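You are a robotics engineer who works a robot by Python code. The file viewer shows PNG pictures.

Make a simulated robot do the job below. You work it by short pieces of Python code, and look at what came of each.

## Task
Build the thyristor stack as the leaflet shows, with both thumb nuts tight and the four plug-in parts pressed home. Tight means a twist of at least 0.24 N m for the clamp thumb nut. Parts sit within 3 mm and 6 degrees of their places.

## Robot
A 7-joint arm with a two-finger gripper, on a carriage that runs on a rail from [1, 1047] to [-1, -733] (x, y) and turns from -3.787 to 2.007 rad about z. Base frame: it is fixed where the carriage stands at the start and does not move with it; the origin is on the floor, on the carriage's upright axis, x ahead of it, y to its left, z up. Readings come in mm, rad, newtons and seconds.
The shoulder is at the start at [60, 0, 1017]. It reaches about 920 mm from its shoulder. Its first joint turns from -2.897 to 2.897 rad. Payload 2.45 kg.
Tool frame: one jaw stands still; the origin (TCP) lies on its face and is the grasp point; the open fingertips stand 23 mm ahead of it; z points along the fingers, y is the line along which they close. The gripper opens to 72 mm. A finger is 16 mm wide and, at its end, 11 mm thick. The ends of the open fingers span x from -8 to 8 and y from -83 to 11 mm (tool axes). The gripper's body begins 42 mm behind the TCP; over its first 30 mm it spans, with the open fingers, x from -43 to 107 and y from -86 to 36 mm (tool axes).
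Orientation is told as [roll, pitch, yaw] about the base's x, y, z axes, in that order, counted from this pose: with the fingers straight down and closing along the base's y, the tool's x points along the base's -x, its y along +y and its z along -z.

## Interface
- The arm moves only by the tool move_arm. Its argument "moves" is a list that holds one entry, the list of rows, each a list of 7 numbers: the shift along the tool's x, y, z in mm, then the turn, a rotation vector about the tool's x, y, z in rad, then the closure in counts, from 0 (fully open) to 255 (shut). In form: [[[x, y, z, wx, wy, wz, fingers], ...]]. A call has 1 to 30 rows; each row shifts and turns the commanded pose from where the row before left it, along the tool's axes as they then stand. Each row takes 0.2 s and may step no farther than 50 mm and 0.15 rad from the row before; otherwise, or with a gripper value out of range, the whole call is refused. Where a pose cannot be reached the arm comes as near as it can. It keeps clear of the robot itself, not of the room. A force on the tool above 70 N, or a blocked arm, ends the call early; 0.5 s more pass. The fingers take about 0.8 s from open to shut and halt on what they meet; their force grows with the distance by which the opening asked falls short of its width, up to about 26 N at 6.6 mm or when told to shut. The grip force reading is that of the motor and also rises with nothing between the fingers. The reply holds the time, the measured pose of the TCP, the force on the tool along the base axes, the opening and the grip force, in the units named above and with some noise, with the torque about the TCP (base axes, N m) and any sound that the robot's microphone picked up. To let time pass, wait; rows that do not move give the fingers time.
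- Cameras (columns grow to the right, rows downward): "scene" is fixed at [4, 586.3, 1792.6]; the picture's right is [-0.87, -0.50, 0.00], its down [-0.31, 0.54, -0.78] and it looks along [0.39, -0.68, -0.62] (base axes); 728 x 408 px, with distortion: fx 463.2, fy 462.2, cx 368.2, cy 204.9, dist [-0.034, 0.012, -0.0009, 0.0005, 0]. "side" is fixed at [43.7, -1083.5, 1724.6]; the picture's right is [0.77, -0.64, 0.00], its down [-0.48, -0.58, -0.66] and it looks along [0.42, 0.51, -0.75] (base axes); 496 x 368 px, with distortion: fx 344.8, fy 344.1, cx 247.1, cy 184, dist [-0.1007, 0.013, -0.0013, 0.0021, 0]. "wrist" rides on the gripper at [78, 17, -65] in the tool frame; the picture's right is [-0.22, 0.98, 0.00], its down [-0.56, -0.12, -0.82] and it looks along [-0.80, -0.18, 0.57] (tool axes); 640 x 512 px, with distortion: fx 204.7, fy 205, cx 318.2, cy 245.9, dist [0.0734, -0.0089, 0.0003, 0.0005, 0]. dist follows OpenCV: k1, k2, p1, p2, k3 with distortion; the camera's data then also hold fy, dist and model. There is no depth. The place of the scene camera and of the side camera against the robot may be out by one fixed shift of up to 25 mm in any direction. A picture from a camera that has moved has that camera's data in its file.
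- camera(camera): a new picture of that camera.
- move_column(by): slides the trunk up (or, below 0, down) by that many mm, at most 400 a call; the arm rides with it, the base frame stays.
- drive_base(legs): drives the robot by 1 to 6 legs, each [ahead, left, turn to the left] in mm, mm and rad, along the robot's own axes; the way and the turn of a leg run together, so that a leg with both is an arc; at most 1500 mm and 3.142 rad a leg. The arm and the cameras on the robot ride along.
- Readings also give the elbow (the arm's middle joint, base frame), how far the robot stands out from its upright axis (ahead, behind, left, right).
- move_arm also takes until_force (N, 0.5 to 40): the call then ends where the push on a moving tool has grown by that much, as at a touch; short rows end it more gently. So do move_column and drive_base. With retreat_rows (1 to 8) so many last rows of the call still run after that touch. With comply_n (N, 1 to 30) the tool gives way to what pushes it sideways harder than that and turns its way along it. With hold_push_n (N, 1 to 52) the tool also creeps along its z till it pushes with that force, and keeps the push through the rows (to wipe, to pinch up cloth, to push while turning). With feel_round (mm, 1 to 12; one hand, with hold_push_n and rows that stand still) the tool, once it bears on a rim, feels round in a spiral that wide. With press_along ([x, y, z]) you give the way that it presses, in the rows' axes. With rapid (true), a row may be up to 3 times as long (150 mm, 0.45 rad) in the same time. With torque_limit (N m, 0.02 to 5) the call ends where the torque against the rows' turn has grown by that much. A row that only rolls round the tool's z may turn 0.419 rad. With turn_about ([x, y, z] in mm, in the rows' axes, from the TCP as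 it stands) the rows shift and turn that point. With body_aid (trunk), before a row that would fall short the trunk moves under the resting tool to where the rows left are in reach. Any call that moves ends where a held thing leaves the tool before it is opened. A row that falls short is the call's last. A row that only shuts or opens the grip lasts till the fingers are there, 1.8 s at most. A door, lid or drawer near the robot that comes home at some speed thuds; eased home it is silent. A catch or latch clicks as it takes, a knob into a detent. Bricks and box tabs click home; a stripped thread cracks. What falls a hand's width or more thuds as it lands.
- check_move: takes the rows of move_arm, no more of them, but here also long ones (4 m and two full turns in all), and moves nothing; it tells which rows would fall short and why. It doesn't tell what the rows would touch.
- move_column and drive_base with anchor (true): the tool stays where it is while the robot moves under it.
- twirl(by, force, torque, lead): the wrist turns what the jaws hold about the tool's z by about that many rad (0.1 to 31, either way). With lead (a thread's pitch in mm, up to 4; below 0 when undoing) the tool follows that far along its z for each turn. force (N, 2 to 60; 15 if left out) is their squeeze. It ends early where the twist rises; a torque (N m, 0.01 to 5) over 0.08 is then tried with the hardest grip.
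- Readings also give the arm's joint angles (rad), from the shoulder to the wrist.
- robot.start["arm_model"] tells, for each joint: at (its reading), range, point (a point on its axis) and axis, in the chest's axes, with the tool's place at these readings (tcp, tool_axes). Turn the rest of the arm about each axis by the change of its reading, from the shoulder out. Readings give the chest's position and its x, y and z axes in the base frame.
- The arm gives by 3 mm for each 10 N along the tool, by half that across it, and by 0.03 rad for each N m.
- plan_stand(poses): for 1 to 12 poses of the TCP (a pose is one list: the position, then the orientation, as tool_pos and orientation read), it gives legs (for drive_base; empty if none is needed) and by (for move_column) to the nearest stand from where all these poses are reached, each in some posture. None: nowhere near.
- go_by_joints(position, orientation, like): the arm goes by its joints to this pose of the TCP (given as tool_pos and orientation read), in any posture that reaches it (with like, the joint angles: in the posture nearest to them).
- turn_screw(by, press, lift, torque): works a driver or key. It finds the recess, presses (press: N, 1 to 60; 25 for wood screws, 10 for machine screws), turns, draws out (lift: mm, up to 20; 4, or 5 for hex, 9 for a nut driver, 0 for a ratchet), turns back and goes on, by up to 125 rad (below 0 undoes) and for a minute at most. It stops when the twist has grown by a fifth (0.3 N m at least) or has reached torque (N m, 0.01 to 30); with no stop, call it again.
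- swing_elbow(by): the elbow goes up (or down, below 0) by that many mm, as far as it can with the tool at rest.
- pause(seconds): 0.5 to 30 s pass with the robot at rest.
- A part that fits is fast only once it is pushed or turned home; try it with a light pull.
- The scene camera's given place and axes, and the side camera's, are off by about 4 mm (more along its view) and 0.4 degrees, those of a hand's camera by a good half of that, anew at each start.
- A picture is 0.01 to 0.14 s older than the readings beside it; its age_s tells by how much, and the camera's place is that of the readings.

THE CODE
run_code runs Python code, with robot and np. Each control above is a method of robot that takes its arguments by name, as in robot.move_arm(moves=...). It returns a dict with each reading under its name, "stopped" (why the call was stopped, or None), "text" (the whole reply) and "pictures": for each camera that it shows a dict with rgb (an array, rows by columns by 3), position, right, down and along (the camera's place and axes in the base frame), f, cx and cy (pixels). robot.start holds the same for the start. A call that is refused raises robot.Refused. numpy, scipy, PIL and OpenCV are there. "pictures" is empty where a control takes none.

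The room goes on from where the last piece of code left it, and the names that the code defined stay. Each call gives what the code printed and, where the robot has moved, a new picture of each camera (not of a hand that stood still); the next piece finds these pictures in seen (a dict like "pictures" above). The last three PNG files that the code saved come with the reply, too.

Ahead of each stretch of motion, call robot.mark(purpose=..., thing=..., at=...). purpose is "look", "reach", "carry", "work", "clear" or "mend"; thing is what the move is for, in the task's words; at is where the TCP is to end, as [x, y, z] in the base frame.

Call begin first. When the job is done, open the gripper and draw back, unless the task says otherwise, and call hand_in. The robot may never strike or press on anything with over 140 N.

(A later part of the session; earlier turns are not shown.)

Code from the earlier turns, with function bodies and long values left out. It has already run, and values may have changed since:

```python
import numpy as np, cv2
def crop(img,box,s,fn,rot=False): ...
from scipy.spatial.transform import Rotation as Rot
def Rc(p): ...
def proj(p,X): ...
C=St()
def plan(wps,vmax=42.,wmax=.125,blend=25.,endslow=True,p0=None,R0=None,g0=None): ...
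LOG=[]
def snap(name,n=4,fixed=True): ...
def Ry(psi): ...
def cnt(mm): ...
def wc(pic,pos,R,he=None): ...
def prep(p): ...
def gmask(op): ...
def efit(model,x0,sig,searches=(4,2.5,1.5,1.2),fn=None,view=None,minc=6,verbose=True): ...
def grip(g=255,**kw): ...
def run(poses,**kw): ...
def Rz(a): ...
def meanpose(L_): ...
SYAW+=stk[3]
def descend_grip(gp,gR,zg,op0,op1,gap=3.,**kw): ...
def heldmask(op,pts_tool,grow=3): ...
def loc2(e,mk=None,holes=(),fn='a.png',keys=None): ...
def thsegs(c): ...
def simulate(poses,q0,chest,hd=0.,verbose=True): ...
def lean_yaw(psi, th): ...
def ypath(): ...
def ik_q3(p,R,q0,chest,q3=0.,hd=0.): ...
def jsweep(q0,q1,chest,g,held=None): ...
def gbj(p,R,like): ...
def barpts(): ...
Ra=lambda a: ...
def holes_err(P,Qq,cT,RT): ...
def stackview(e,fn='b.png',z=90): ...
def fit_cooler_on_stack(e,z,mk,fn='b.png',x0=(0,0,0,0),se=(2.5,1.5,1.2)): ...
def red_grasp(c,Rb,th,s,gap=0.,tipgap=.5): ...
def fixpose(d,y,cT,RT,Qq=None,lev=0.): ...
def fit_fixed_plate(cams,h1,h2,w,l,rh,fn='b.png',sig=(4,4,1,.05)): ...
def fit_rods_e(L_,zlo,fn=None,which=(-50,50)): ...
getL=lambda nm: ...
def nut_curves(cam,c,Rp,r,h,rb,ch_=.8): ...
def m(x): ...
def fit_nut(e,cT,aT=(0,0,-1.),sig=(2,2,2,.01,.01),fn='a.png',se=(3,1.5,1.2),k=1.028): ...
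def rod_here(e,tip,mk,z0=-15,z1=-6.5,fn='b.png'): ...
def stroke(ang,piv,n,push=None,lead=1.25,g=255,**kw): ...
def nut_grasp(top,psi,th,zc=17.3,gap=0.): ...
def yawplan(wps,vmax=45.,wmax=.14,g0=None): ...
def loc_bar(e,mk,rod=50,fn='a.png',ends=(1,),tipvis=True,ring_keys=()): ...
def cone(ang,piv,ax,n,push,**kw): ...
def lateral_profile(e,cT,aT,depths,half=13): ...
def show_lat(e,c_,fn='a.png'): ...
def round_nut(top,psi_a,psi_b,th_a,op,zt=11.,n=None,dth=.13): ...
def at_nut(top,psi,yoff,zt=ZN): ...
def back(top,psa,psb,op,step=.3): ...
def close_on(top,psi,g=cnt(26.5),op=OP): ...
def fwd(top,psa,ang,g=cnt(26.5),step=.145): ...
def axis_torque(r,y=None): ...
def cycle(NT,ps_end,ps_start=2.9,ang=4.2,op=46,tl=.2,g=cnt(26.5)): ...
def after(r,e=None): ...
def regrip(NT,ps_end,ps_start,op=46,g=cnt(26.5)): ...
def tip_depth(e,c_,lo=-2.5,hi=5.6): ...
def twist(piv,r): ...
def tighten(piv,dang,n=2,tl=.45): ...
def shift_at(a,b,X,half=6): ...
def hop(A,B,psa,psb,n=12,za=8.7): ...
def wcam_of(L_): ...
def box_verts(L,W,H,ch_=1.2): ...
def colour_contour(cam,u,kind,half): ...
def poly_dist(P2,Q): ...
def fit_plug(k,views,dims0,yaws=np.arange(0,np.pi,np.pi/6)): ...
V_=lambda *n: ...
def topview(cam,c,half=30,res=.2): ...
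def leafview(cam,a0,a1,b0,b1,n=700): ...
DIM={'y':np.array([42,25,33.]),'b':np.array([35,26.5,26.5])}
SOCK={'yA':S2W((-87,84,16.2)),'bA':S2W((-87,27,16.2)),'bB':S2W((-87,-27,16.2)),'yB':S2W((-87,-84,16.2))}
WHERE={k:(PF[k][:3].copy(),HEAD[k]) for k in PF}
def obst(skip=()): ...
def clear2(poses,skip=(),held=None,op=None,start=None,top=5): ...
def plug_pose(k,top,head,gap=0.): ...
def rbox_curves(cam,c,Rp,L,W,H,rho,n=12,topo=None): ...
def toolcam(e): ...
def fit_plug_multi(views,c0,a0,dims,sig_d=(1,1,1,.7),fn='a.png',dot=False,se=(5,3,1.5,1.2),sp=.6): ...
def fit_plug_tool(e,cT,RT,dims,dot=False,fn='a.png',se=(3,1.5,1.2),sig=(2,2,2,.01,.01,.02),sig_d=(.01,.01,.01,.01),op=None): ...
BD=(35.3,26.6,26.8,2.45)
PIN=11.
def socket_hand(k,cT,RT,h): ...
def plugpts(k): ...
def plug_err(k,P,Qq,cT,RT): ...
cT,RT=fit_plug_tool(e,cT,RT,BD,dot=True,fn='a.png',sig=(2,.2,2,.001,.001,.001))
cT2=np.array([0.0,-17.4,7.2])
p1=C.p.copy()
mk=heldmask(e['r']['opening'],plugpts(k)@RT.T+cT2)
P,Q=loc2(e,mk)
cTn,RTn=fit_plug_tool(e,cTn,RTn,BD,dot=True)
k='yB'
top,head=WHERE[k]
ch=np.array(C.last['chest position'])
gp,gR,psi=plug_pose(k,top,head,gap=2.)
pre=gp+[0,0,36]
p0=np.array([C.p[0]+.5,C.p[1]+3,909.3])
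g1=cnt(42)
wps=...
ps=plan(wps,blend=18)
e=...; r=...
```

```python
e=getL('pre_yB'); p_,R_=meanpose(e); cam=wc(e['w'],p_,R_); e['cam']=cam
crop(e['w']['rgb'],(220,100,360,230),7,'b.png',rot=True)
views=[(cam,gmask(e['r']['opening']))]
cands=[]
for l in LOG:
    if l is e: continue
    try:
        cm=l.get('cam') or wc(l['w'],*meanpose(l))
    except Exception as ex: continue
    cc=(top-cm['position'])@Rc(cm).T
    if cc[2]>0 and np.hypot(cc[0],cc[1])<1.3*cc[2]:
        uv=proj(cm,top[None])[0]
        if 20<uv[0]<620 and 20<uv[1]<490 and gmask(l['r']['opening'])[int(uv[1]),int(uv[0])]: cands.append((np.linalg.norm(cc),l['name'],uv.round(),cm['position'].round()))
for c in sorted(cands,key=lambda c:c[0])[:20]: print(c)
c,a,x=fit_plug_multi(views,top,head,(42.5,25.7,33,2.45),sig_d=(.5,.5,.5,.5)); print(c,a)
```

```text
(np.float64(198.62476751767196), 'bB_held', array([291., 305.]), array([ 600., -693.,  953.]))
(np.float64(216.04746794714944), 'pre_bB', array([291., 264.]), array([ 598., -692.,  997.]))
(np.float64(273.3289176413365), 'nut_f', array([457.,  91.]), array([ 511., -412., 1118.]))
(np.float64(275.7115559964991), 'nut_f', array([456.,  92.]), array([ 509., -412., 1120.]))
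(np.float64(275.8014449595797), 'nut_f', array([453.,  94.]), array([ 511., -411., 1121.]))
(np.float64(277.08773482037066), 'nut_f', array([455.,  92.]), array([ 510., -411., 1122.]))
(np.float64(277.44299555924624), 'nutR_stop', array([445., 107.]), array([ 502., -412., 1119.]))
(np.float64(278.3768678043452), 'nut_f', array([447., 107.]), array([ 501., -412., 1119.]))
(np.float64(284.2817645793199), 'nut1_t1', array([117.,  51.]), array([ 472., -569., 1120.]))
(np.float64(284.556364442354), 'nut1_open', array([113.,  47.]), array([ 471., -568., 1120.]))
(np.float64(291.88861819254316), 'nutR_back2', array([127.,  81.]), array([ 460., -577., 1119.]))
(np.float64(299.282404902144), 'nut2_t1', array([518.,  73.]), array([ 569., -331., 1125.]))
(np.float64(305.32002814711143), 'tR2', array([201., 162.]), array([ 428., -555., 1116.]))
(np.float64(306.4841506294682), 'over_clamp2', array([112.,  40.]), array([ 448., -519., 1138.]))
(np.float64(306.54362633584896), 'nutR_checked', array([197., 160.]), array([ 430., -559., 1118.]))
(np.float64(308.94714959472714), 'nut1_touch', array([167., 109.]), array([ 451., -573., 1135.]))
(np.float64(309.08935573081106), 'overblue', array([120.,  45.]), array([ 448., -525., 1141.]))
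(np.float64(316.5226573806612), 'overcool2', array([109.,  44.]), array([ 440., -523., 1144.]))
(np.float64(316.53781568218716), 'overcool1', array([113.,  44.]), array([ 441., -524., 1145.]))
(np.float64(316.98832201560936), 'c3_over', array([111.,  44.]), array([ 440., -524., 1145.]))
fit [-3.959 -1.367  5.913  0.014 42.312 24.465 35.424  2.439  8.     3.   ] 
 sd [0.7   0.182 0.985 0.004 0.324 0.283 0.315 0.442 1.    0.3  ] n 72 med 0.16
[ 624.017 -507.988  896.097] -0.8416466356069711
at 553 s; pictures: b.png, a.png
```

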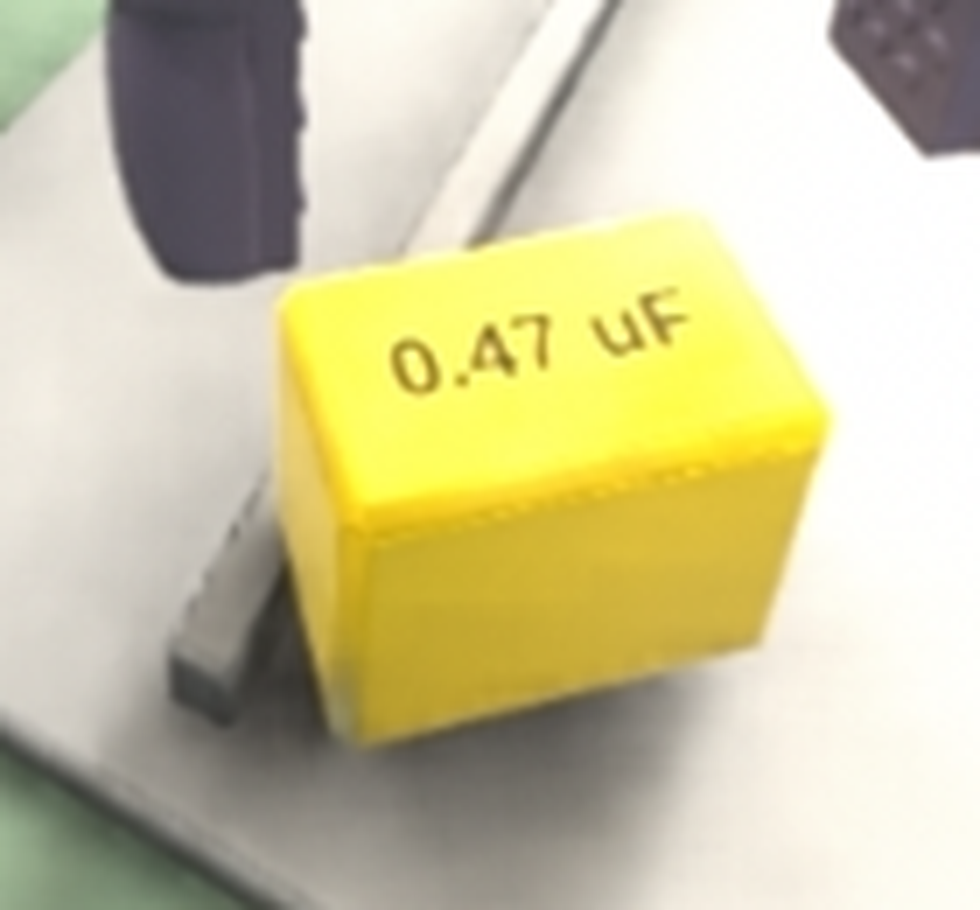

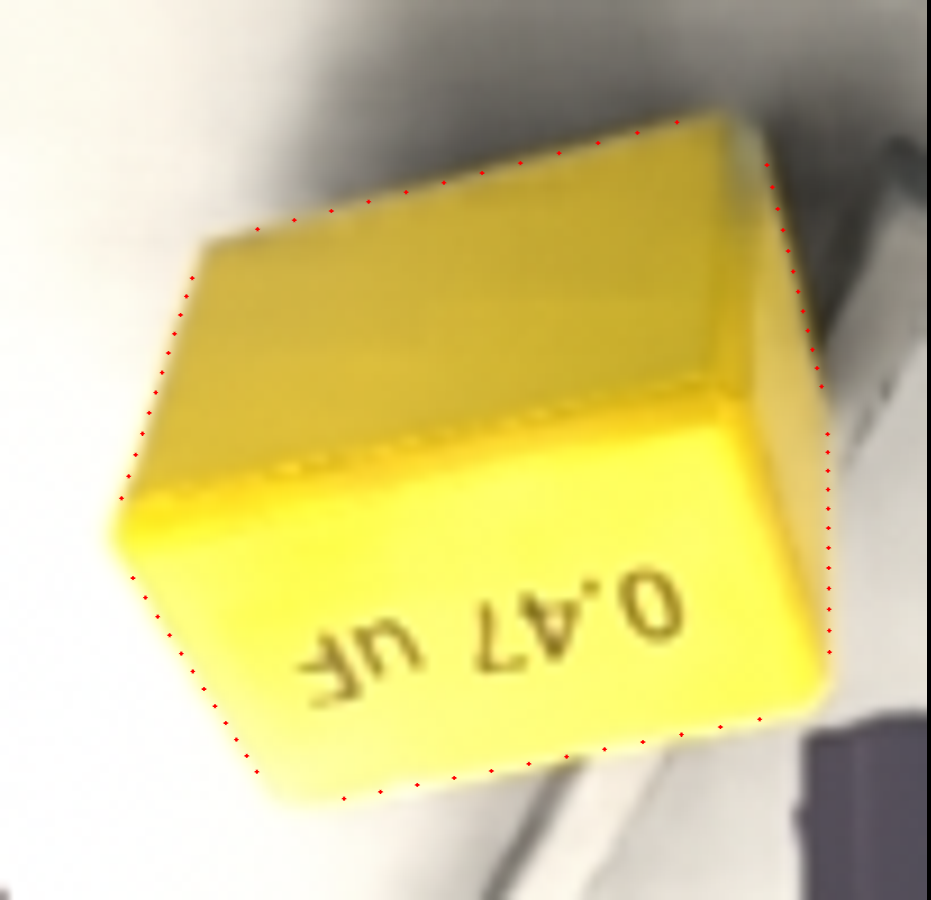

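```python
def fit_plug_tilt(views,c0,a0,dims,sig_d=(1.5,1.5,2,.7),fn='a.png',se=(4,2.5,1.5,1.2),sp=.7,st=.06):
    for cm,_ in views: prep(cm)
    topo=[rbox_curves(cm,c0,Rz(a0),*dims) for cm,_ in views]
    def RR(x): return Rot.from_rotvec([x[8],x[9],0]).as_matrix()@Rz(a0+x[3])
    def m(x):
        out=[]
        for i,(cm,mk) in enumerate(views):
            c=c0+x[:3]+(x[10+3*(i-1):13+3*(i-1)] if i else 0); out.append((cm,rbox_curves(cm,c,RR(x),*x[4:8],topo=topo[i]),mk))
        return out
    nv=len(views)-1
    x=efit(m,np.r_[0,0,0,0,dims,0,0,np.zeros(3*nv)],np.r_[4,4,4,.03,sig_d,st,st,np.full(3*nv,sp)],searches=se,fn=fn); return c0+x[:3],RR(x),x
def vw(nm):
    l=getL(nm); return (l.get('cam') or wc(l['w'],*meanpose(l)),gmask(l['r']['opening']))
views=[vw(n) for n in ('pre_yB','pre_bB','nutR_stop','nut1_t1','nut2_t1','nutR_checked')]
c,Rp,x=fit_plug_tilt(views,np.array([626.5,-507,892.5]),-.845,(43,25.5,34.5,2.45)); print(c,Rp)
```

```text
fit [ 0.281 -0.308  0.609 -0.005 43.615 26.106 37.512  3.157  0.003 -0.006  0.403 -0.625 -0.13   1.352  0.937  1.648  2.003 -0.991 -2.557  1.871 -0.403  0.408
  0.235 -1.035  0.438] 
 sd [0.212 0.075 0.297 0.002 0.15  0.117 0.202 0.252 0.002 0.002 0.195 0.43  0.266 0.208 0.252 0.404 0.228 0.12  0.362 0.149 0.406 0.375 0.317 0.095 0.374] n 404 med 0.15
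[ 626.781 -507.308  893.109] [[ 0.66   0.751 -0.006]
 [-0.751  0.66  -0.003]
 [ 0.002  0.006  1.   ]]
at 553 s; pictures: a.png
```

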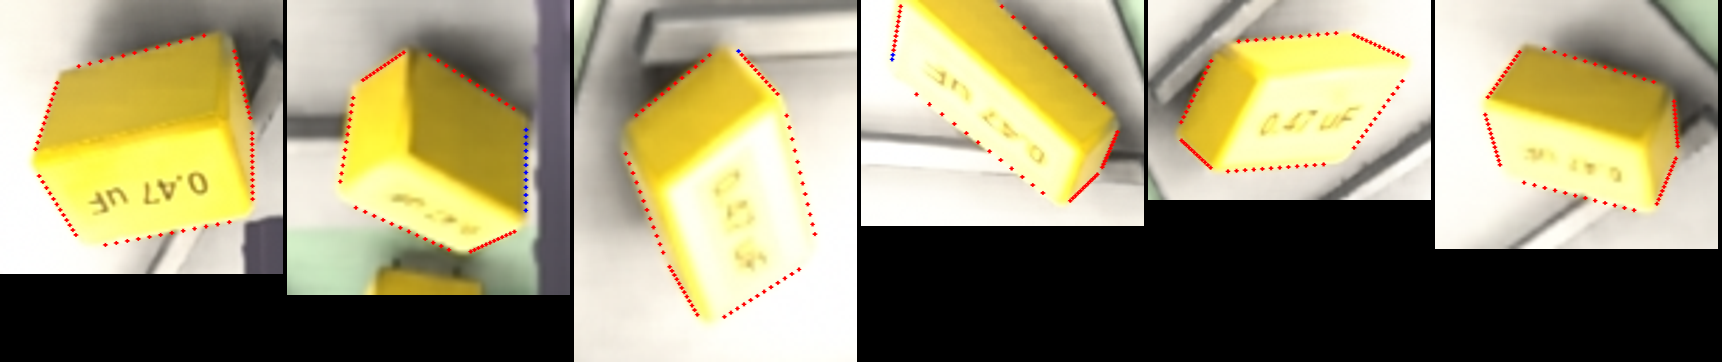

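```python
cB,RB,xB=c.copy(),Rp.copy(),x.copy()
def cands_for(top,n=12):
    cands=[]
    for l in LOG:
        try: cm=l.get('cam') or wc(l['w'],*meanpose(l))
        except Exception as ex: continue
        cc=(top-cm['position'])@Rc(cm).T
        if cc[2]>0 and np.hypot(cc[0],cc[1])<1.3*cc[2]:
            uv=proj(cm,top[None])[0]
            if 20<uv[0]<620 and 20<uv[1]<490 and gmask(l['r']['opening'])[int(uv[1]),int(uv[0])]: cands.append((round(np.linalg.norm(cc)),l['name'],uv.round(),cm['position'].round(),'cam' in l))
    for c in sorted(cands,key=lambda c:c[0])[:n]: print(c)
cands_for(WHERE['yA'][0],16)
views=[vw(n) for n in ('pre_yB','nutR_stop','nut2_t1','nutR_checked')]
c,Rp,x=fit_plug_tilt(views,WHERE['yA'][0]+[0,0,2.5],-.38,(43.5,26,36.5,3.),st=.003); print(c,Rp)
```

```text
(220, 'pre_yB', array([405., 247.]), array([ 543., -527.,  999.]), True)
(269, 'seatins1', array([142., 294.]), array([ 437., -524.,  948.]), True)
(270, 'seatblue', array([156., 281.]), array([ 441., -527.,  958.]), True)
(272, 'seatcool1', array([141., 289.]), array([ 438., -522.,  966.]), True)
(279, 'seatthy1', array([151., 265.]), array([ 440., -520.,  994.]), True)
(283, 'midins1', array([162., 257.]), array([ 444., -524., 1005.]), True)
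(283, 'tL2', array([495.,  55.]), array([ 504., -312., 1119.]), False)
(284, 'overthy1', array([155., 258.]), array([ 439., -520., 1003.]), True)
(286, 'nutL_f1', array([488.,  68.]), array([ 501., -309., 1120.]), False)
(286, 'nut_f', array([487.,  66.]), array([ 502., -309., 1120.]), False)
(286, 'nut_f', array([488.,  70.]), array([ 501., -308., 1119.]), False)
(287, 'seatyel', array([545., 356.]), array([ 468., -514., 1054.]), True)
(287, 'nut_f', array([486.,  69.]), array([ 500., -308., 1121.]), False)
(290, 'seatcool2', array([164., 248.]), array([ 441., -522., 1017.]), True)
(303, 'thy2seat', array([172., 227.]), array([ 439., -520., 1044.]), True)
(305, 'sl2seated', array([350., 233.]), array([ 409., -369., 1072.]), True)
fit [-10.085 -13.413  10.801   0.025  40.071  22.464  35.621   3.943  -0.001  -0.001   0.      0.     -0.     -0.     -0.      0.      2.778  -1.799   0.842] 
 sd [1.078 1.551 1.161 0.01  0.484 0.494 0.634 0.657 0.003 0.003 0.7   0.7   0.7   0.7   0.7   0.7   0.527 0.613 0.571] n 88 med 0.16
Traceback (most recent call last):
  File "code193", line 14, in <module>
    c,Rp,x=fit_plug_tilt(views,WHERE['yA'][0]+[0,0,2.5],-.38,(43.5,26,36.5,3.),st=.003); print(c,Rp)
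           ~~~~~~~~~~~~~^^^^^^^^^^^^^^^^^^^^^^^^^^^^^^^^^^^^^^^^^^^^^^^^^^^^^^^^^^^^^^^
  File "code192", line 11, in fit_plug_tilt
    x=efit(m,np.r_[0,0,0,0,dims,0,0,np.zeros(3*nv)],np.r_[4,4,4,.03,sig_d,st,st,np.full(3*nv,sp)],searches=se,fn=fn); return c0+x[:3],RR(x),x
  File "code17", line 67, in efit
    lo=np.maximum(uv[vis].min(0)-12,0).astype(int); hi=np.minimum(uv[vis].max(0)+12,[W_,H_]).astype(int)
                  ~~~~~~~~~~~^^^
ValueError: zero-size array to reduction operation minimum which has no identity
at 553 s; pictures: none, as the robot has not moved
```

```python
views=[vw(n) for n in ('pre_yB','tL2','nutL_f1','sl2seated')]
c,Rp,x=fit_plug_tilt(views,WHERE['yA'][0]+[0,0,2.5],-.38,(43.5,26,36.5,3.),st=.003); print(c,Rp)
e=getL('pre_bB'); crop(e['w']['rgb'],(255,235,335,320),10,'b.png',rot=True)
e=getL('bB_held'); crop(e['w']['rgb'],(250,270,330,345),10,'c.png',rot=True)
```

```text
fit [-0.134 -0.232  0.438  0.006 41.526 26.235 37.566  3.923  0.    -0.001 -0.642  0.006 -0.916 -0.62   0.402 -1.711 -1.056  0.371 -0.397] 
 sd [0.24  0.321 0.308 0.002 0.222 0.081 0.421 0.478 0.002 0.003 0.247 0.407 0.435 0.251 0.41  0.442 0.518 0.355 0.475] n 252 med 0.11
[ 650.639 -373.156  887.606] [[ 0.931  0.365 -0.001]
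 [-0.365  0.931 -0.   ]
 [ 0.001  0.001  1.   ]]
at 553 s; pictures: a.png, b.png, c.png
```

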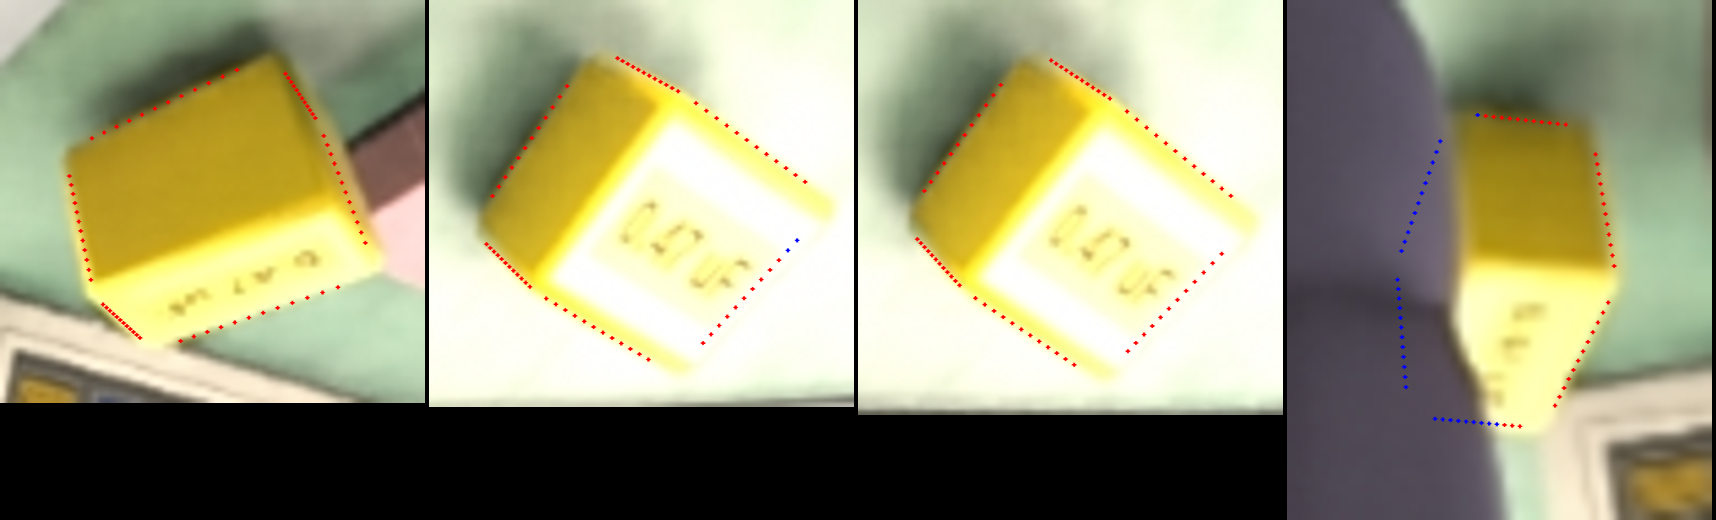

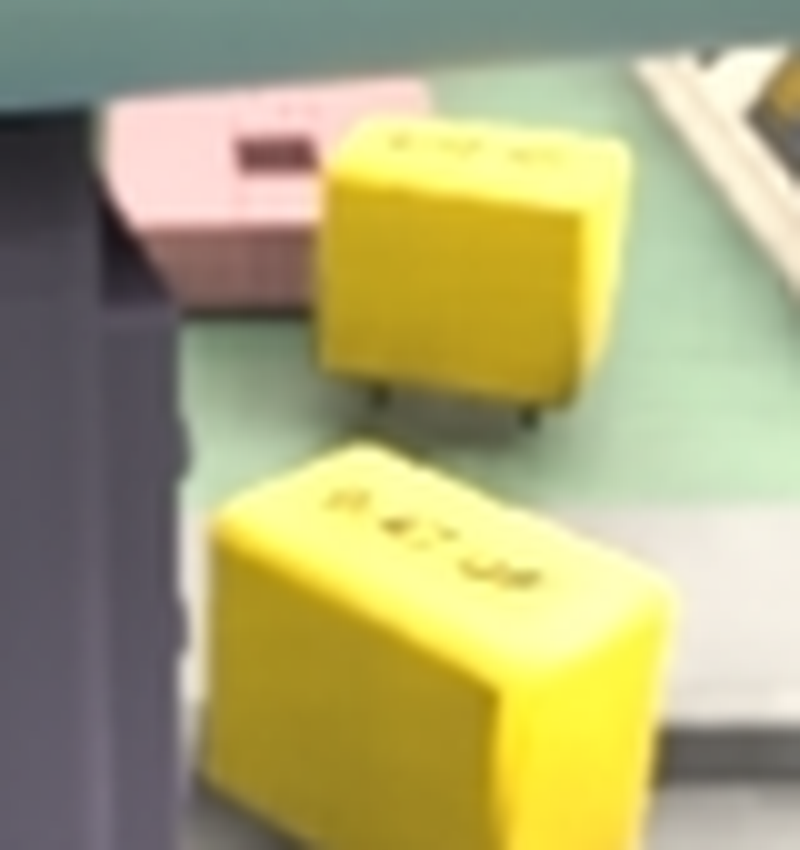

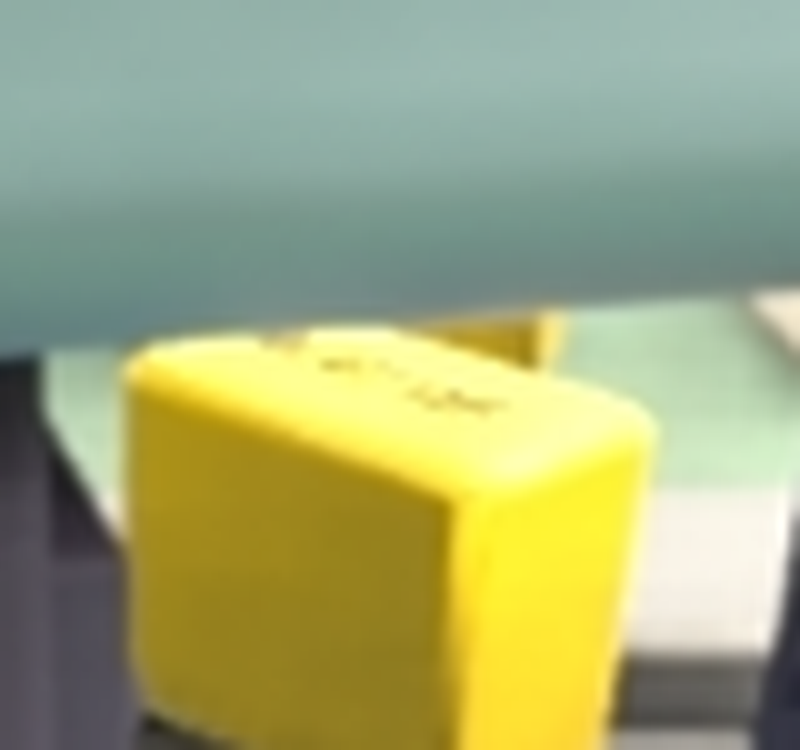

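```python
DIM['y']=np.array([43.6,26.1,37.5]); YD=(43.6,26.1,37.5,3.1)
WHERE['yA']=(np.array([650.6,-373.1,887.9]),-.374); WHERE['yB']=(cB,np.arctan2(RB[1,0],RB[0,0]))
k='yB'; ZP=9; top,head=WHERE[k]
e=getL('pre_yB'); p_,R_=meanpose(e); off=p_-C.p; print('off',off)
gp,gR,psi=plug_pose(k,top,head); gR=Rot.from_matrix(C.R@R_.T).as_matrix()@gR
clear2([(gp+gR[:,1]*3,gR,cnt(50))],skip=(k,))
gp=gp-off*[1,1,.5]; print(gp,psi)
robot.mark(purpose='reach',thing='yellow capacitor',at=list(gp))
r=descend_grip(gp,gR,gp[2],50,46.5,gap=3.,until_force=4)
if not r['stopped']:
    r=grip(255); e=snap('yB_grip',fixed=False)
    RT0=np.array([[0,-1,0],[-1,0,0],[0,0,-1.]])
    cT,RT=fit_plug_tool(e,np.array([0,-r['opening']/2,ZP]),RT0,YD)
```

```text
off [1.61  0.789 0.081]
clear: [(('cam', 'tabR'), 9.1), (('cam', 'stack'), 9.6), (('cam', 'ins'), 11.5), (('cam', 'bar'), 15.1), (('strut', 'stack'), 18.4)]
[ 610.789 -491.715  902.069] 0.7204735111128754
t 554.8 pos [610.7, -491.1, 901.0] ori [-0.001, -0.001, 0.723] F [-0.2, -0.3, -0.1]  T [0.01, 0.0, 0.0] open 46.9 gf 0.1 stop: None
   err [-0.023  0.54  -1.069] [-0.0011 -0.0028 -0.001 ] q [-0.548, 0.965, -0.298, 1.484, 0.136, 0.867, -0.841]
t 555.8 pos [612.8, -492.6, 901.5] ori [-0.001, -0.001, 0.723] F [-0.5, 0.4, 0.3] [0.06, -0.14, -0.12] T [0.0, -0.02, -0.01] open 42.9 gf 25.9 stop: None
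   err [ 2.077 -0.96  -0.569] [-0.0011 -0.0028 -0.001 ] q [-0.548, 0.965, -0.298, 1.484, 0.136, 0.867, -0.841]
cam in tool [ 77.701  18.81  -65.697] [ 0.0015  0.0023 -0.0022]
fit [-0.427  0.169  0.358  0.034 -0.001 -0.003 43.603 26.098 37.498  3.101  3.3  ] 
 sd [0.241 0.23  0.154 0.007 0.007 0.007 0.01  0.01  0.01  0.01  0.3  ] n 57 med 0.26
in tool [ -0.427 -21.281   9.358] ex [ 0.003 -1.    -0.001] up [ 0.034  0.001 -0.999]
at 556 s; pictures: scene, wrist, side, a.png
```

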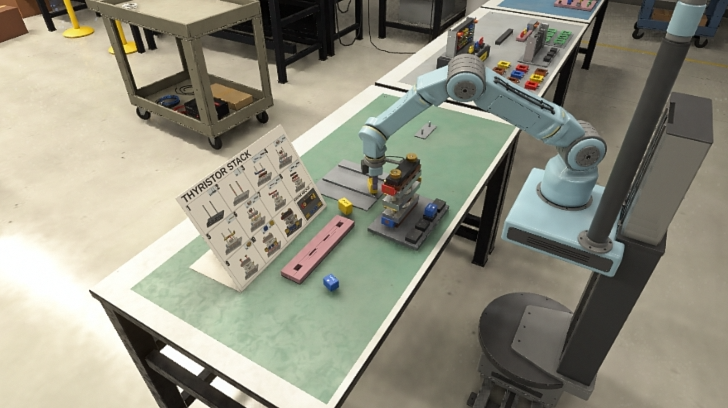

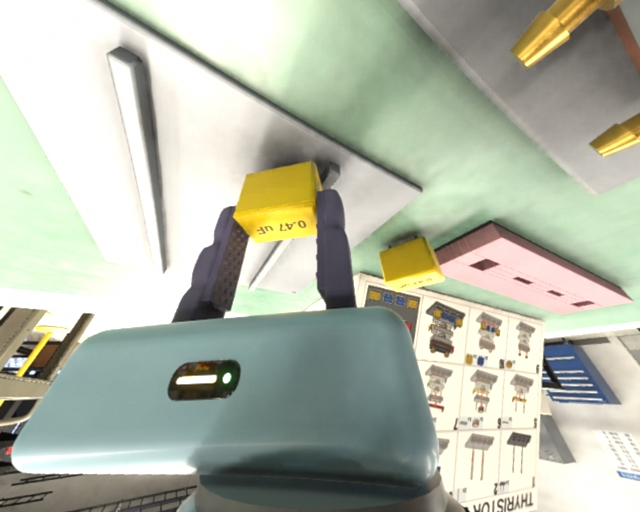

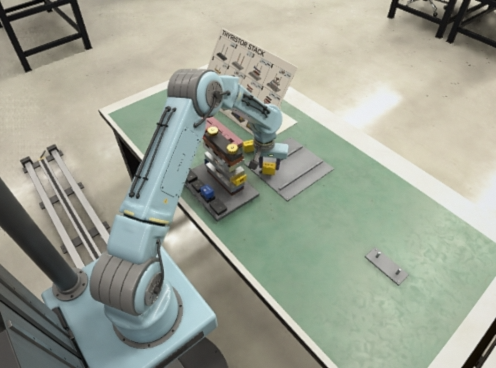

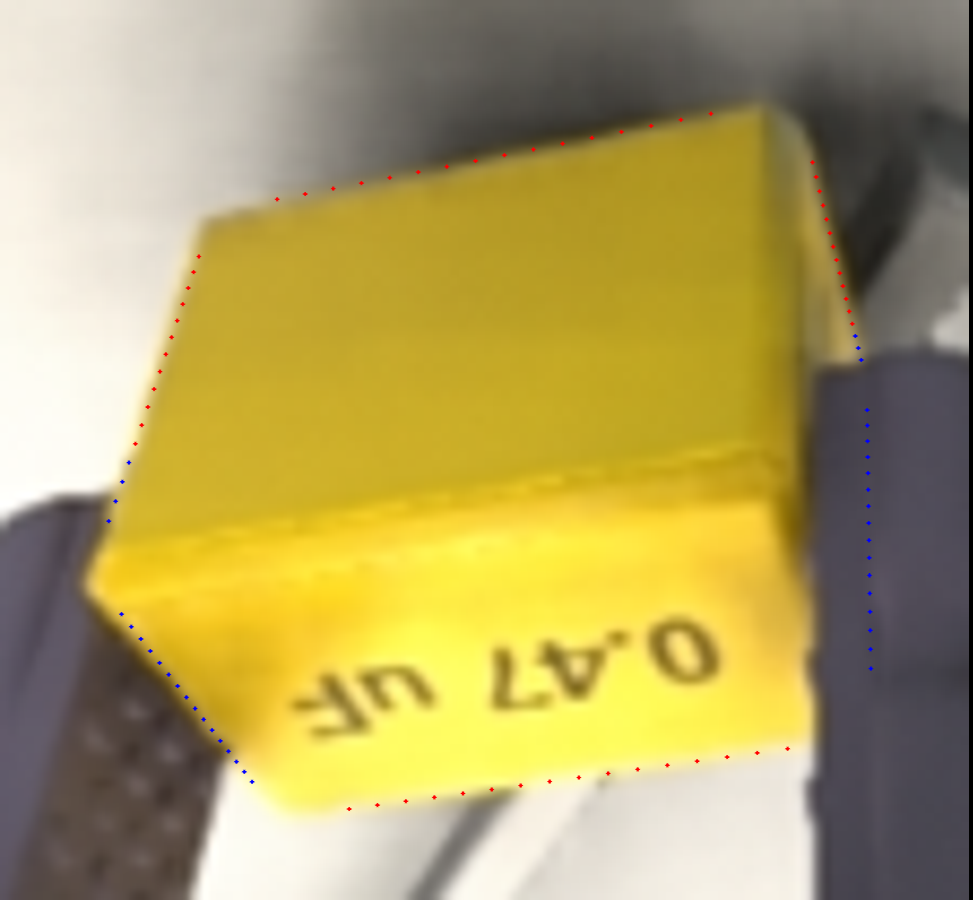

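```python
e=getL('yB_grip')
for sig,sd in [((2,.1,2,.001,.001,.005),(.3,1.5,1.5,.5)),((2,.1,2,.05,.005,.005),(.3,.01,.01,.5)),((2,.1,2,.05,.005,.005),(.3,1,1,.5))]:
    c_,R_=fit_plug_tool(e,np.array([-.4,-21.45,9.5]),RT0,(44,26.3,37.8,3.1),sig=sig,sig_d=sd); print('   pins',c_+R_@[0,0,-48.8])
```

```text
fit [-0.607  0.022 -0.053  0.    -0.     0.005 44.199 25.44  36.925  3.035  3.3  ] 
 sd [0.557 0.094 0.865 0.001 0.001 0.003 0.17  1.055 0.85  0.444 0.3  ] n 56 med 0.12
in tool [ -1.007 -21.428   9.447] ex [-0.005 -1.    -0.   ] up [ 0.  0. -1.]
   pins [ -1.008 -21.434  58.247]
fit [-0.349 -0.012 -0.133  0.027 -0.006  0.003 44.605 26.299 37.799  3.926  3.3  ] 
 sd [0.359 0.094 0.397 0.011 0.004 0.004 0.148 0.01  0.01  0.313 0.3  ] n 57 med 0.13
in tool [ -0.749 -21.462   9.367] ex [-0.003 -1.    -0.006] up [ 0.027  0.006 -1.   ]
   pins [ -2.059 -21.762  58.148]
fit [-0.577  0.025  0.064  0.009 -0.003  0.004 44.269 25.595 37.043  3.064  3.3  ] 
 sd [0.511 0.095 0.687 0.013 0.004 0.004 0.187 0.766 0.649 0.441 0.3  ] n 56 med 0.12
in tool [ -0.977 -21.425   9.564] ex [-0.004 -1.    -0.003] up [ 0.009  0.003 -1.   ]
   pins [ -1.399 -21.554  58.362]
at 556 s; pictures: a.png
```

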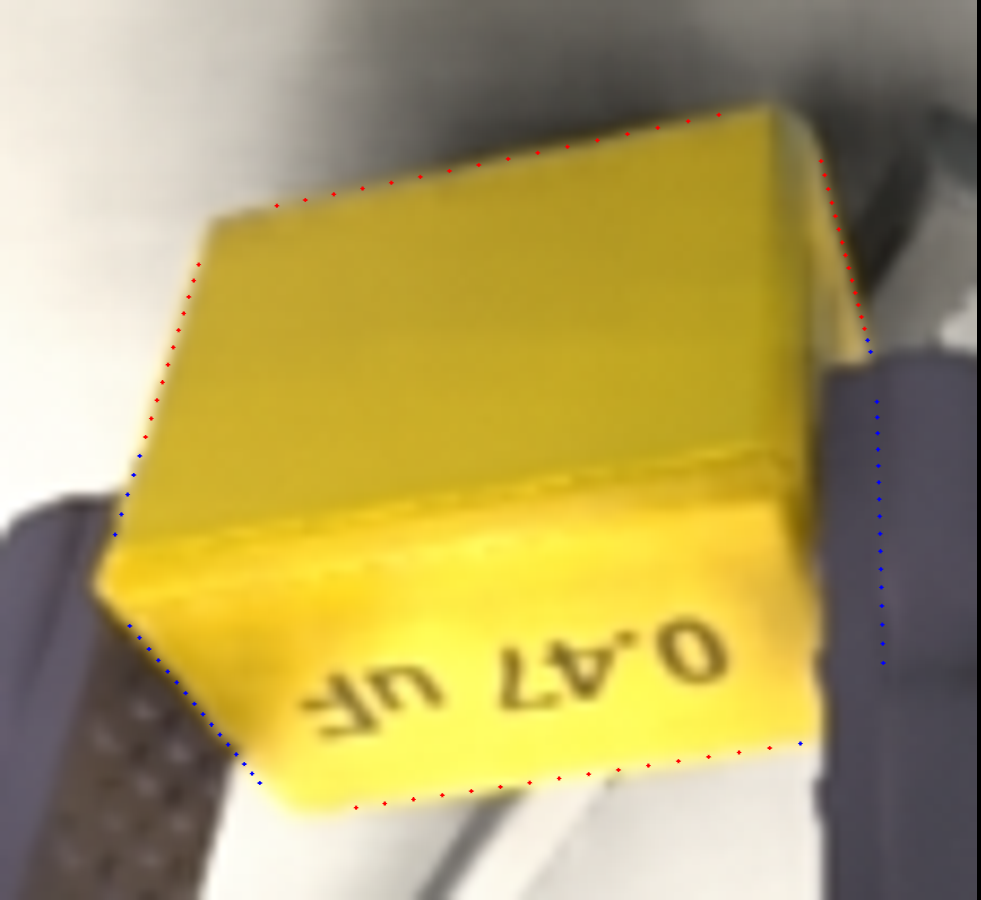

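```python
DIM['y']=np.array([44.,25.8,37.2]); YD=(44.2,25.6,37.1,3.05)
cT=np.array([-.9,-21.45,9.45]); RT=RT0.copy()
hp,hR=socket_hand(k,cT,RT,PIN+6); print(hp)
hR=Rot.from_rotvec([0,0,.002]).as_matrix()@hR; hp=hp-[1.0,.4,.3]
wps=[(C.p+[3,-3,30],C.R,255),([622,-560,950],Ry(.70),255),([540,-640,960],Ry(.42),255),([420,-612,964],Ry(.08),255),([394,-525,958],hR,255),(hp+[0,0,6],hR,255),(hp,hR,255)]
ps=plan(wps,blend=16); held=plugpts(k)@RT.T+cT
clear2(ps,skip=(k,),held=held,op=43,top=9); simulate(ps,C.last['joint angles'],ch)
robot.mark(purpose='carry',thing='yellow capacitor',at=list(hp-[0,0,PIN+6]))
r=run(ps)
def plug_look(nm,k,cT,RT,dims,dot=False,sig=(2,.1,2,.003,.002,.005)):
    e=snap(nm,fixed=False); mk=heldmask(e['r']['opening'],plugpts(k)@RT.T+cT); P,Q=loc2(e,mk)
    c_,R_=fit_plug_tool(e,cT,RT,dims,dot=dot,sig=sig); d,y=plug_err(k,P,Q,c_,R_); return P,Q,c_,R_,d,y
P,Q,c_,R_,d,y=plug_look('yB_over',k,cT,RT,YD)
```

```text
[ 397.273 -503.458  940.007]
clear: [(('held', 'sockets'), 5.7), (('cam', 'stack'), 13.1), (('fixed', 'bB'), 14.8), (('cam', 'ins'), 15.2), (('cam', 'tabR'), 15.9), (('box', 'stack'), 17.4), (('held', 'bB'), 17.8), (('box', 'ins'), 19.4), (('cam', 'bar'), 20.0)]
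q end [-0.908  0.621 -0.455  2.235  0.553  0.487 -0.211] min [-0.91   0.536 -0.486  1.477  0.093  0.487 -0.936] max [-0.43   0.932 -0.306  2.293  0.553  0.936 -0.211] err 0.0 arm-rod 55.4 end 55.4
t 558.8 pos [397.0, -503.2, 940.4] ori [-0.003, -0.002, -0.019] F [0.0, -0.6, -0.8]  T [0.02, 0.01, 0.03] open 42.9 gf 26.2 stop: None
   err [0.727 0.658 0.693] [-0.003  -0.0019 -0.0037] q [-0.908, 0.628, -0.459, 2.234, 0.565, 0.482, -0.215]
cam in tool [ 76.827  17.749 -64.107] [ 0.0018  0.0003 -0.0021]
n 4 res px [0.03 0.   0.01 0.01] sd [0.286 0.152 0.342]
located [ 396.73  -502.858  939.319] minus cmd [ 0.457  1.    -0.388] [-0.004 -0.002 -0.002]
fit [-0.102 -0.004 -0.299 -0.     0.     0.    44.2   25.6   37.1    3.05   3.3  ] 
 sd [0.119 0.065 0.116 0.003 0.002 0.003 0.01  0.01  0.01  0.01  0.3  ] n 56 med 0.14
in tool [ -1.002 -21.454   9.151] ex [-0. -1.  0.] up [-0. -0. -1.]
pin tips vs socket top [-0.35   0.358  5.709] yaw err 0.0005 up [-0.001  0.004  1.   ]
at 559 s; pictures: scene, wrist, side, a.png
```

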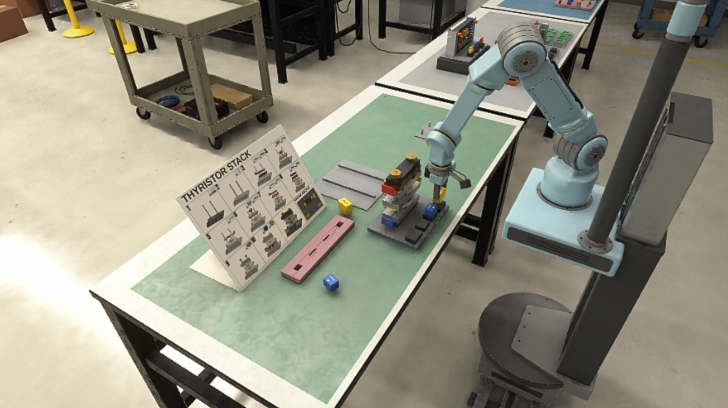

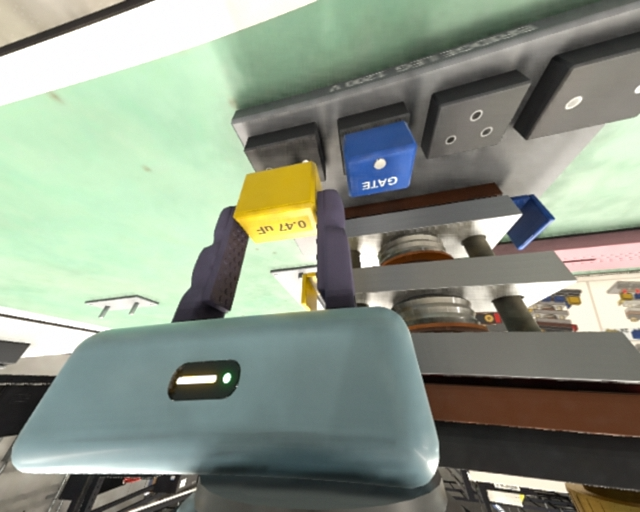

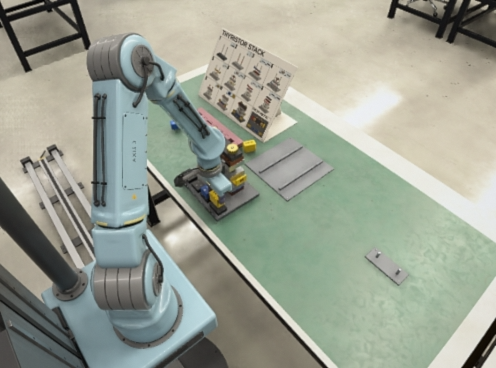

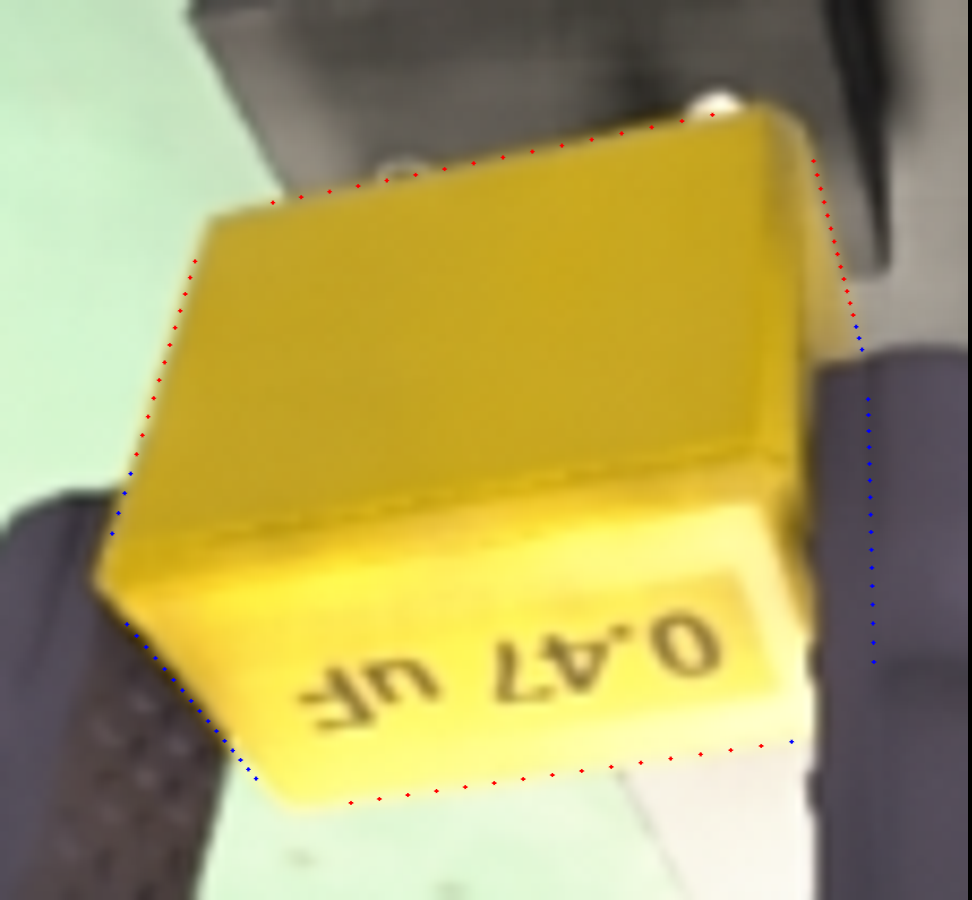

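```python
def insert(k,d,thing,f1=7):
    p1=C.p+[-d[0],-d[1],0]; zt=C.p[2]-d[2]; print('touch z',zt)
    robot.mark(purpose='work',thing=thing,at=[p1[0],p1[1],zt-PIN])
    r=run([(np.r_[p1[:2],z],C.R,255) for z in np.linspace(C.p[2]-2,zt-5.5,5)],until_force=f1)
    if r['stopped'] or r['contact_force'][2]>f1: return r,zt,False
    r=run([(np.r_[p1[:2],z],C.R,255) for z in np.linspace(C.p[2]-1.8,zt-PIN-5.5,6)],until_force=14)
    return r,zt,True
r,zt,ok=insert(k,d,'yellow capacitor')
P,Q,c_,R_,d2,y=plug_look('yB_in',k,cT,RT,YD)
```

```text
touch z 933.997827319147
t 560.1 pos [398.5, -503.8, 929.1] ori [-0.004, -0.002, -0.019] F [0.0, 0.1, 4.8]  T [-0.08, 0.01, -0.04] open 42.9 gf 26.3 stop: None
   err [1.877 0.416 0.602] [-0.004  -0.0019 -0.0037] q [-0.885, 0.651, -0.433, 2.234, 0.595, 0.452, -0.227]
t 561.6 pos [397.9, -503.8, 922.6] ori [-0.008, -0.005, -0.021] F [0.3, 1.1, 11.0]  T [-0.13, 0.03, -0.05] open 42.9 gf 25.4 stop: None
   >> ['heard: snap']
   err [1.277 0.416 5.102] [-0.0081 -0.0049 -0.0057] q [-0.871, 0.667, -0.412, 2.234, 0.616, 0.428, -0.234]
cam in tool [ 77.266  16.867 -63.524] [-0.0004  0.0034 -0.0028]
n 3 res px [0.01 0.02 0.02] sd [0.349 0.274 0.431]
located [ 397.167 -503.599  921.492] minus cmd [0.543 0.617 3.994] [-0.008 -0.003 -0.004]
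fit [-0.035  0.054 -0.336 -0.     0.001 -0.    44.2   25.6   37.101  3.05   3.3  ] 
 sd [0.116 0.064 0.113 0.003 0.002 0.003 0.01  0.01  0.01  0.01  0.3  ] n 56 med 0.09
in tool [ -0.935 -21.396   9.114] ex [ 0.    -1.     0.001] up [-0.    -0.001 -1.   ]
pin tips vs socket top [  0.05   -0.48  -12.007] yaw err -0.0023 up [-0.003  0.007  1.   ]
at 562 s; pictures: scene, wrist, side, a.png
```

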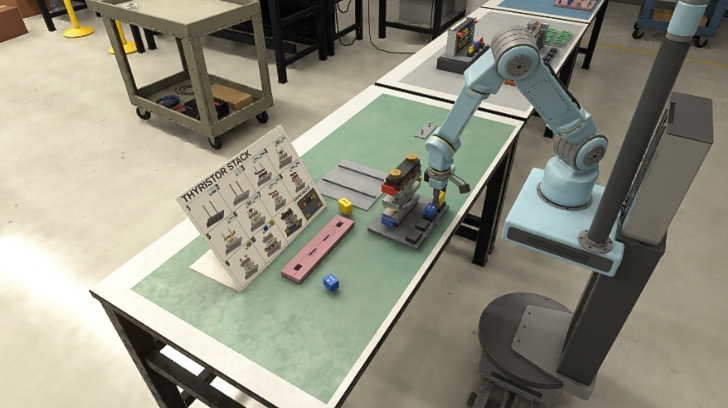

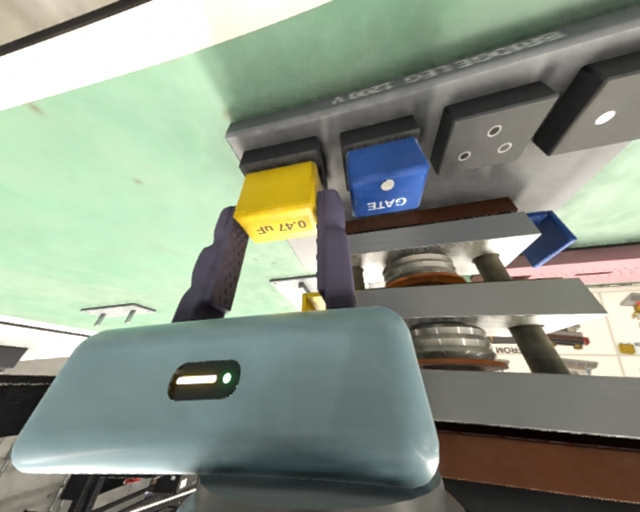

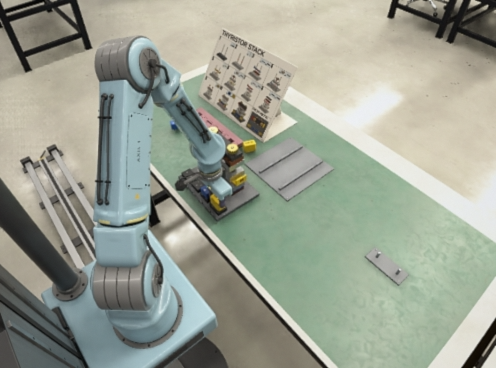

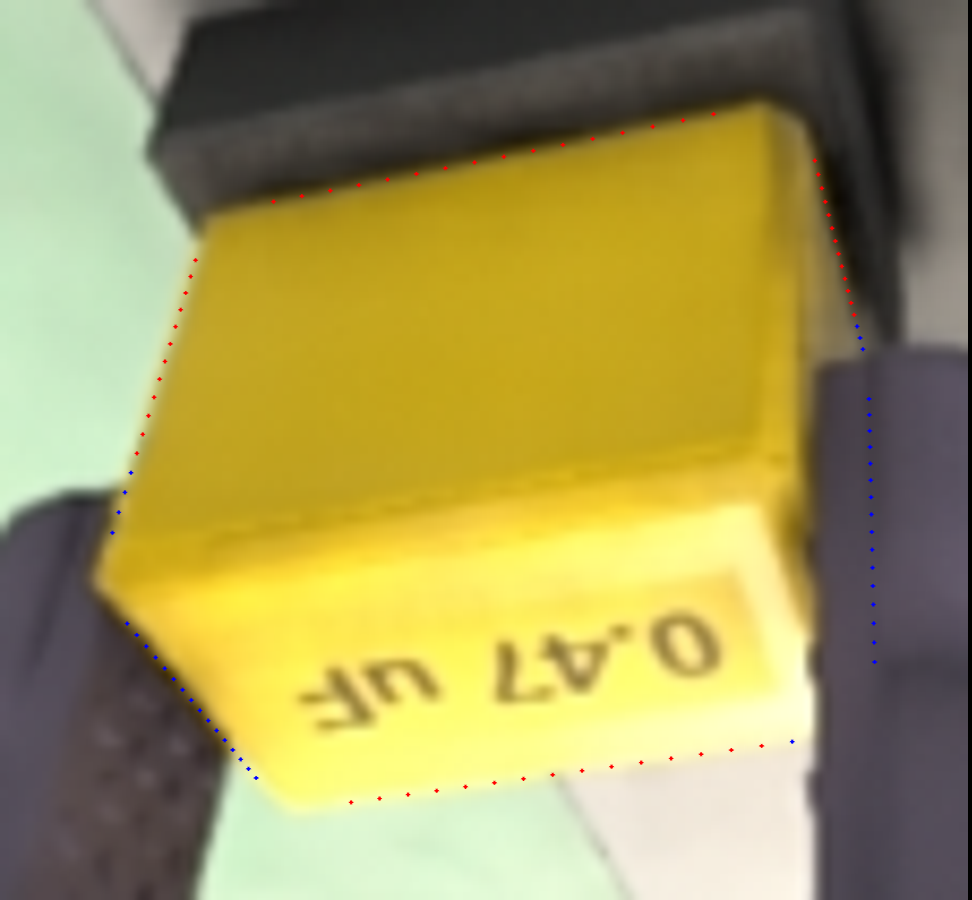

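```python
robot.mark(purpose='work',thing='yellow capacitor',at=[C.p[0],C.p[1],923.6])
p1=C.p.copy()
r=run([(np.r_[p1[:2],z],C.R,255) for z in (920.5,922.6,923.6,923.6,923.6,923.6)])
P,Q,c_,R_,d2,y=plug_look('yB_pull',k,cT,RT,YD)
WHERE['yB']=(SOCK['yB']+[0,0,37.2],SYAW-np.pi/2)
cands_for(WHERE['bA'][0],10)
```

```text
t 562.8 pos [398.0, -504.1, 922.8] ori [-0.003, -0.002, -0.021] F [-0.1, -1.0, -6.8] [0.12, -0.74, -6.25] T [0.05, -0.02, -0.07] open 42.9 gf 26.6 stop: None
   err [ 1.377  0.116 -0.8  ] [-0.003  -0.0019 -0.0057] q [-0.862, 0.663, -0.405, 2.238, 0.62, 0.426, -0.239]
cam in tool [ 78.362  17.466 -63.31 ] [-0.0016  0.0024 -0.0024]
n 3 res px [0.01 0.02 0.01] sd [0.342 0.273 0.43 ]
located [ 397.419 -503.717  921.367] minus cmd [ 0.795  0.499 -2.233] [-0.002 -0.001 -0.004]
fit [-0.015  0.077 -0.34  -0.     0.002 -0.    44.2   25.6   37.1    3.05   3.3  ] 
 sd [0.119 0.064 0.114 0.003 0.002 0.003 0.01  0.01  0.01  0.01  0.3  ] n 55 med 0.08
in tool [ -0.915 -21.373   9.11 ] ex [ 0.    -1.     0.002] up [-0.    -0.002 -1.   ]
pin tips vs socket top [  0.144  -0.249 -12.247] yaw err -0.0025 up [-0.001  0.001  1.   ]
(305, 'precool1', array([263., 296.]), array([ 331., -308.,  984.]), False)
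(401, 'tL1', array([574., 140.]), array([ 404., -387., 1118.]), False)
(441, 'nutL_back2', array([ 93., 185.]), array([ 555., -452., 1118.]), False)
(443, 'nutL_back', array([ 97., 185.]), array([ 554., -451., 1123.]), False)
(452, 'tL3', array([360., 252.]), array([ 442., -462., 1118.]), False)
(459, 'nut2_upright', array([198., 234.]), array([ 524., -474., 1123.]), False)
(524, 'start', array([558., 174.]), array([ 214., -406., 1166.]), True)
(533, 'tR2', array([398., 267.]), array([ 428., -555., 1116.]), False)
(536, 'nutR_back', array([109., 230.]), array([ 545., -561., 1122.]), False)
(537, 'nutR_checked', array([390., 269.]), array([ 430., -559., 1118.]), False)
at 563 s; pictures: scene, wrist, side, a.png
```

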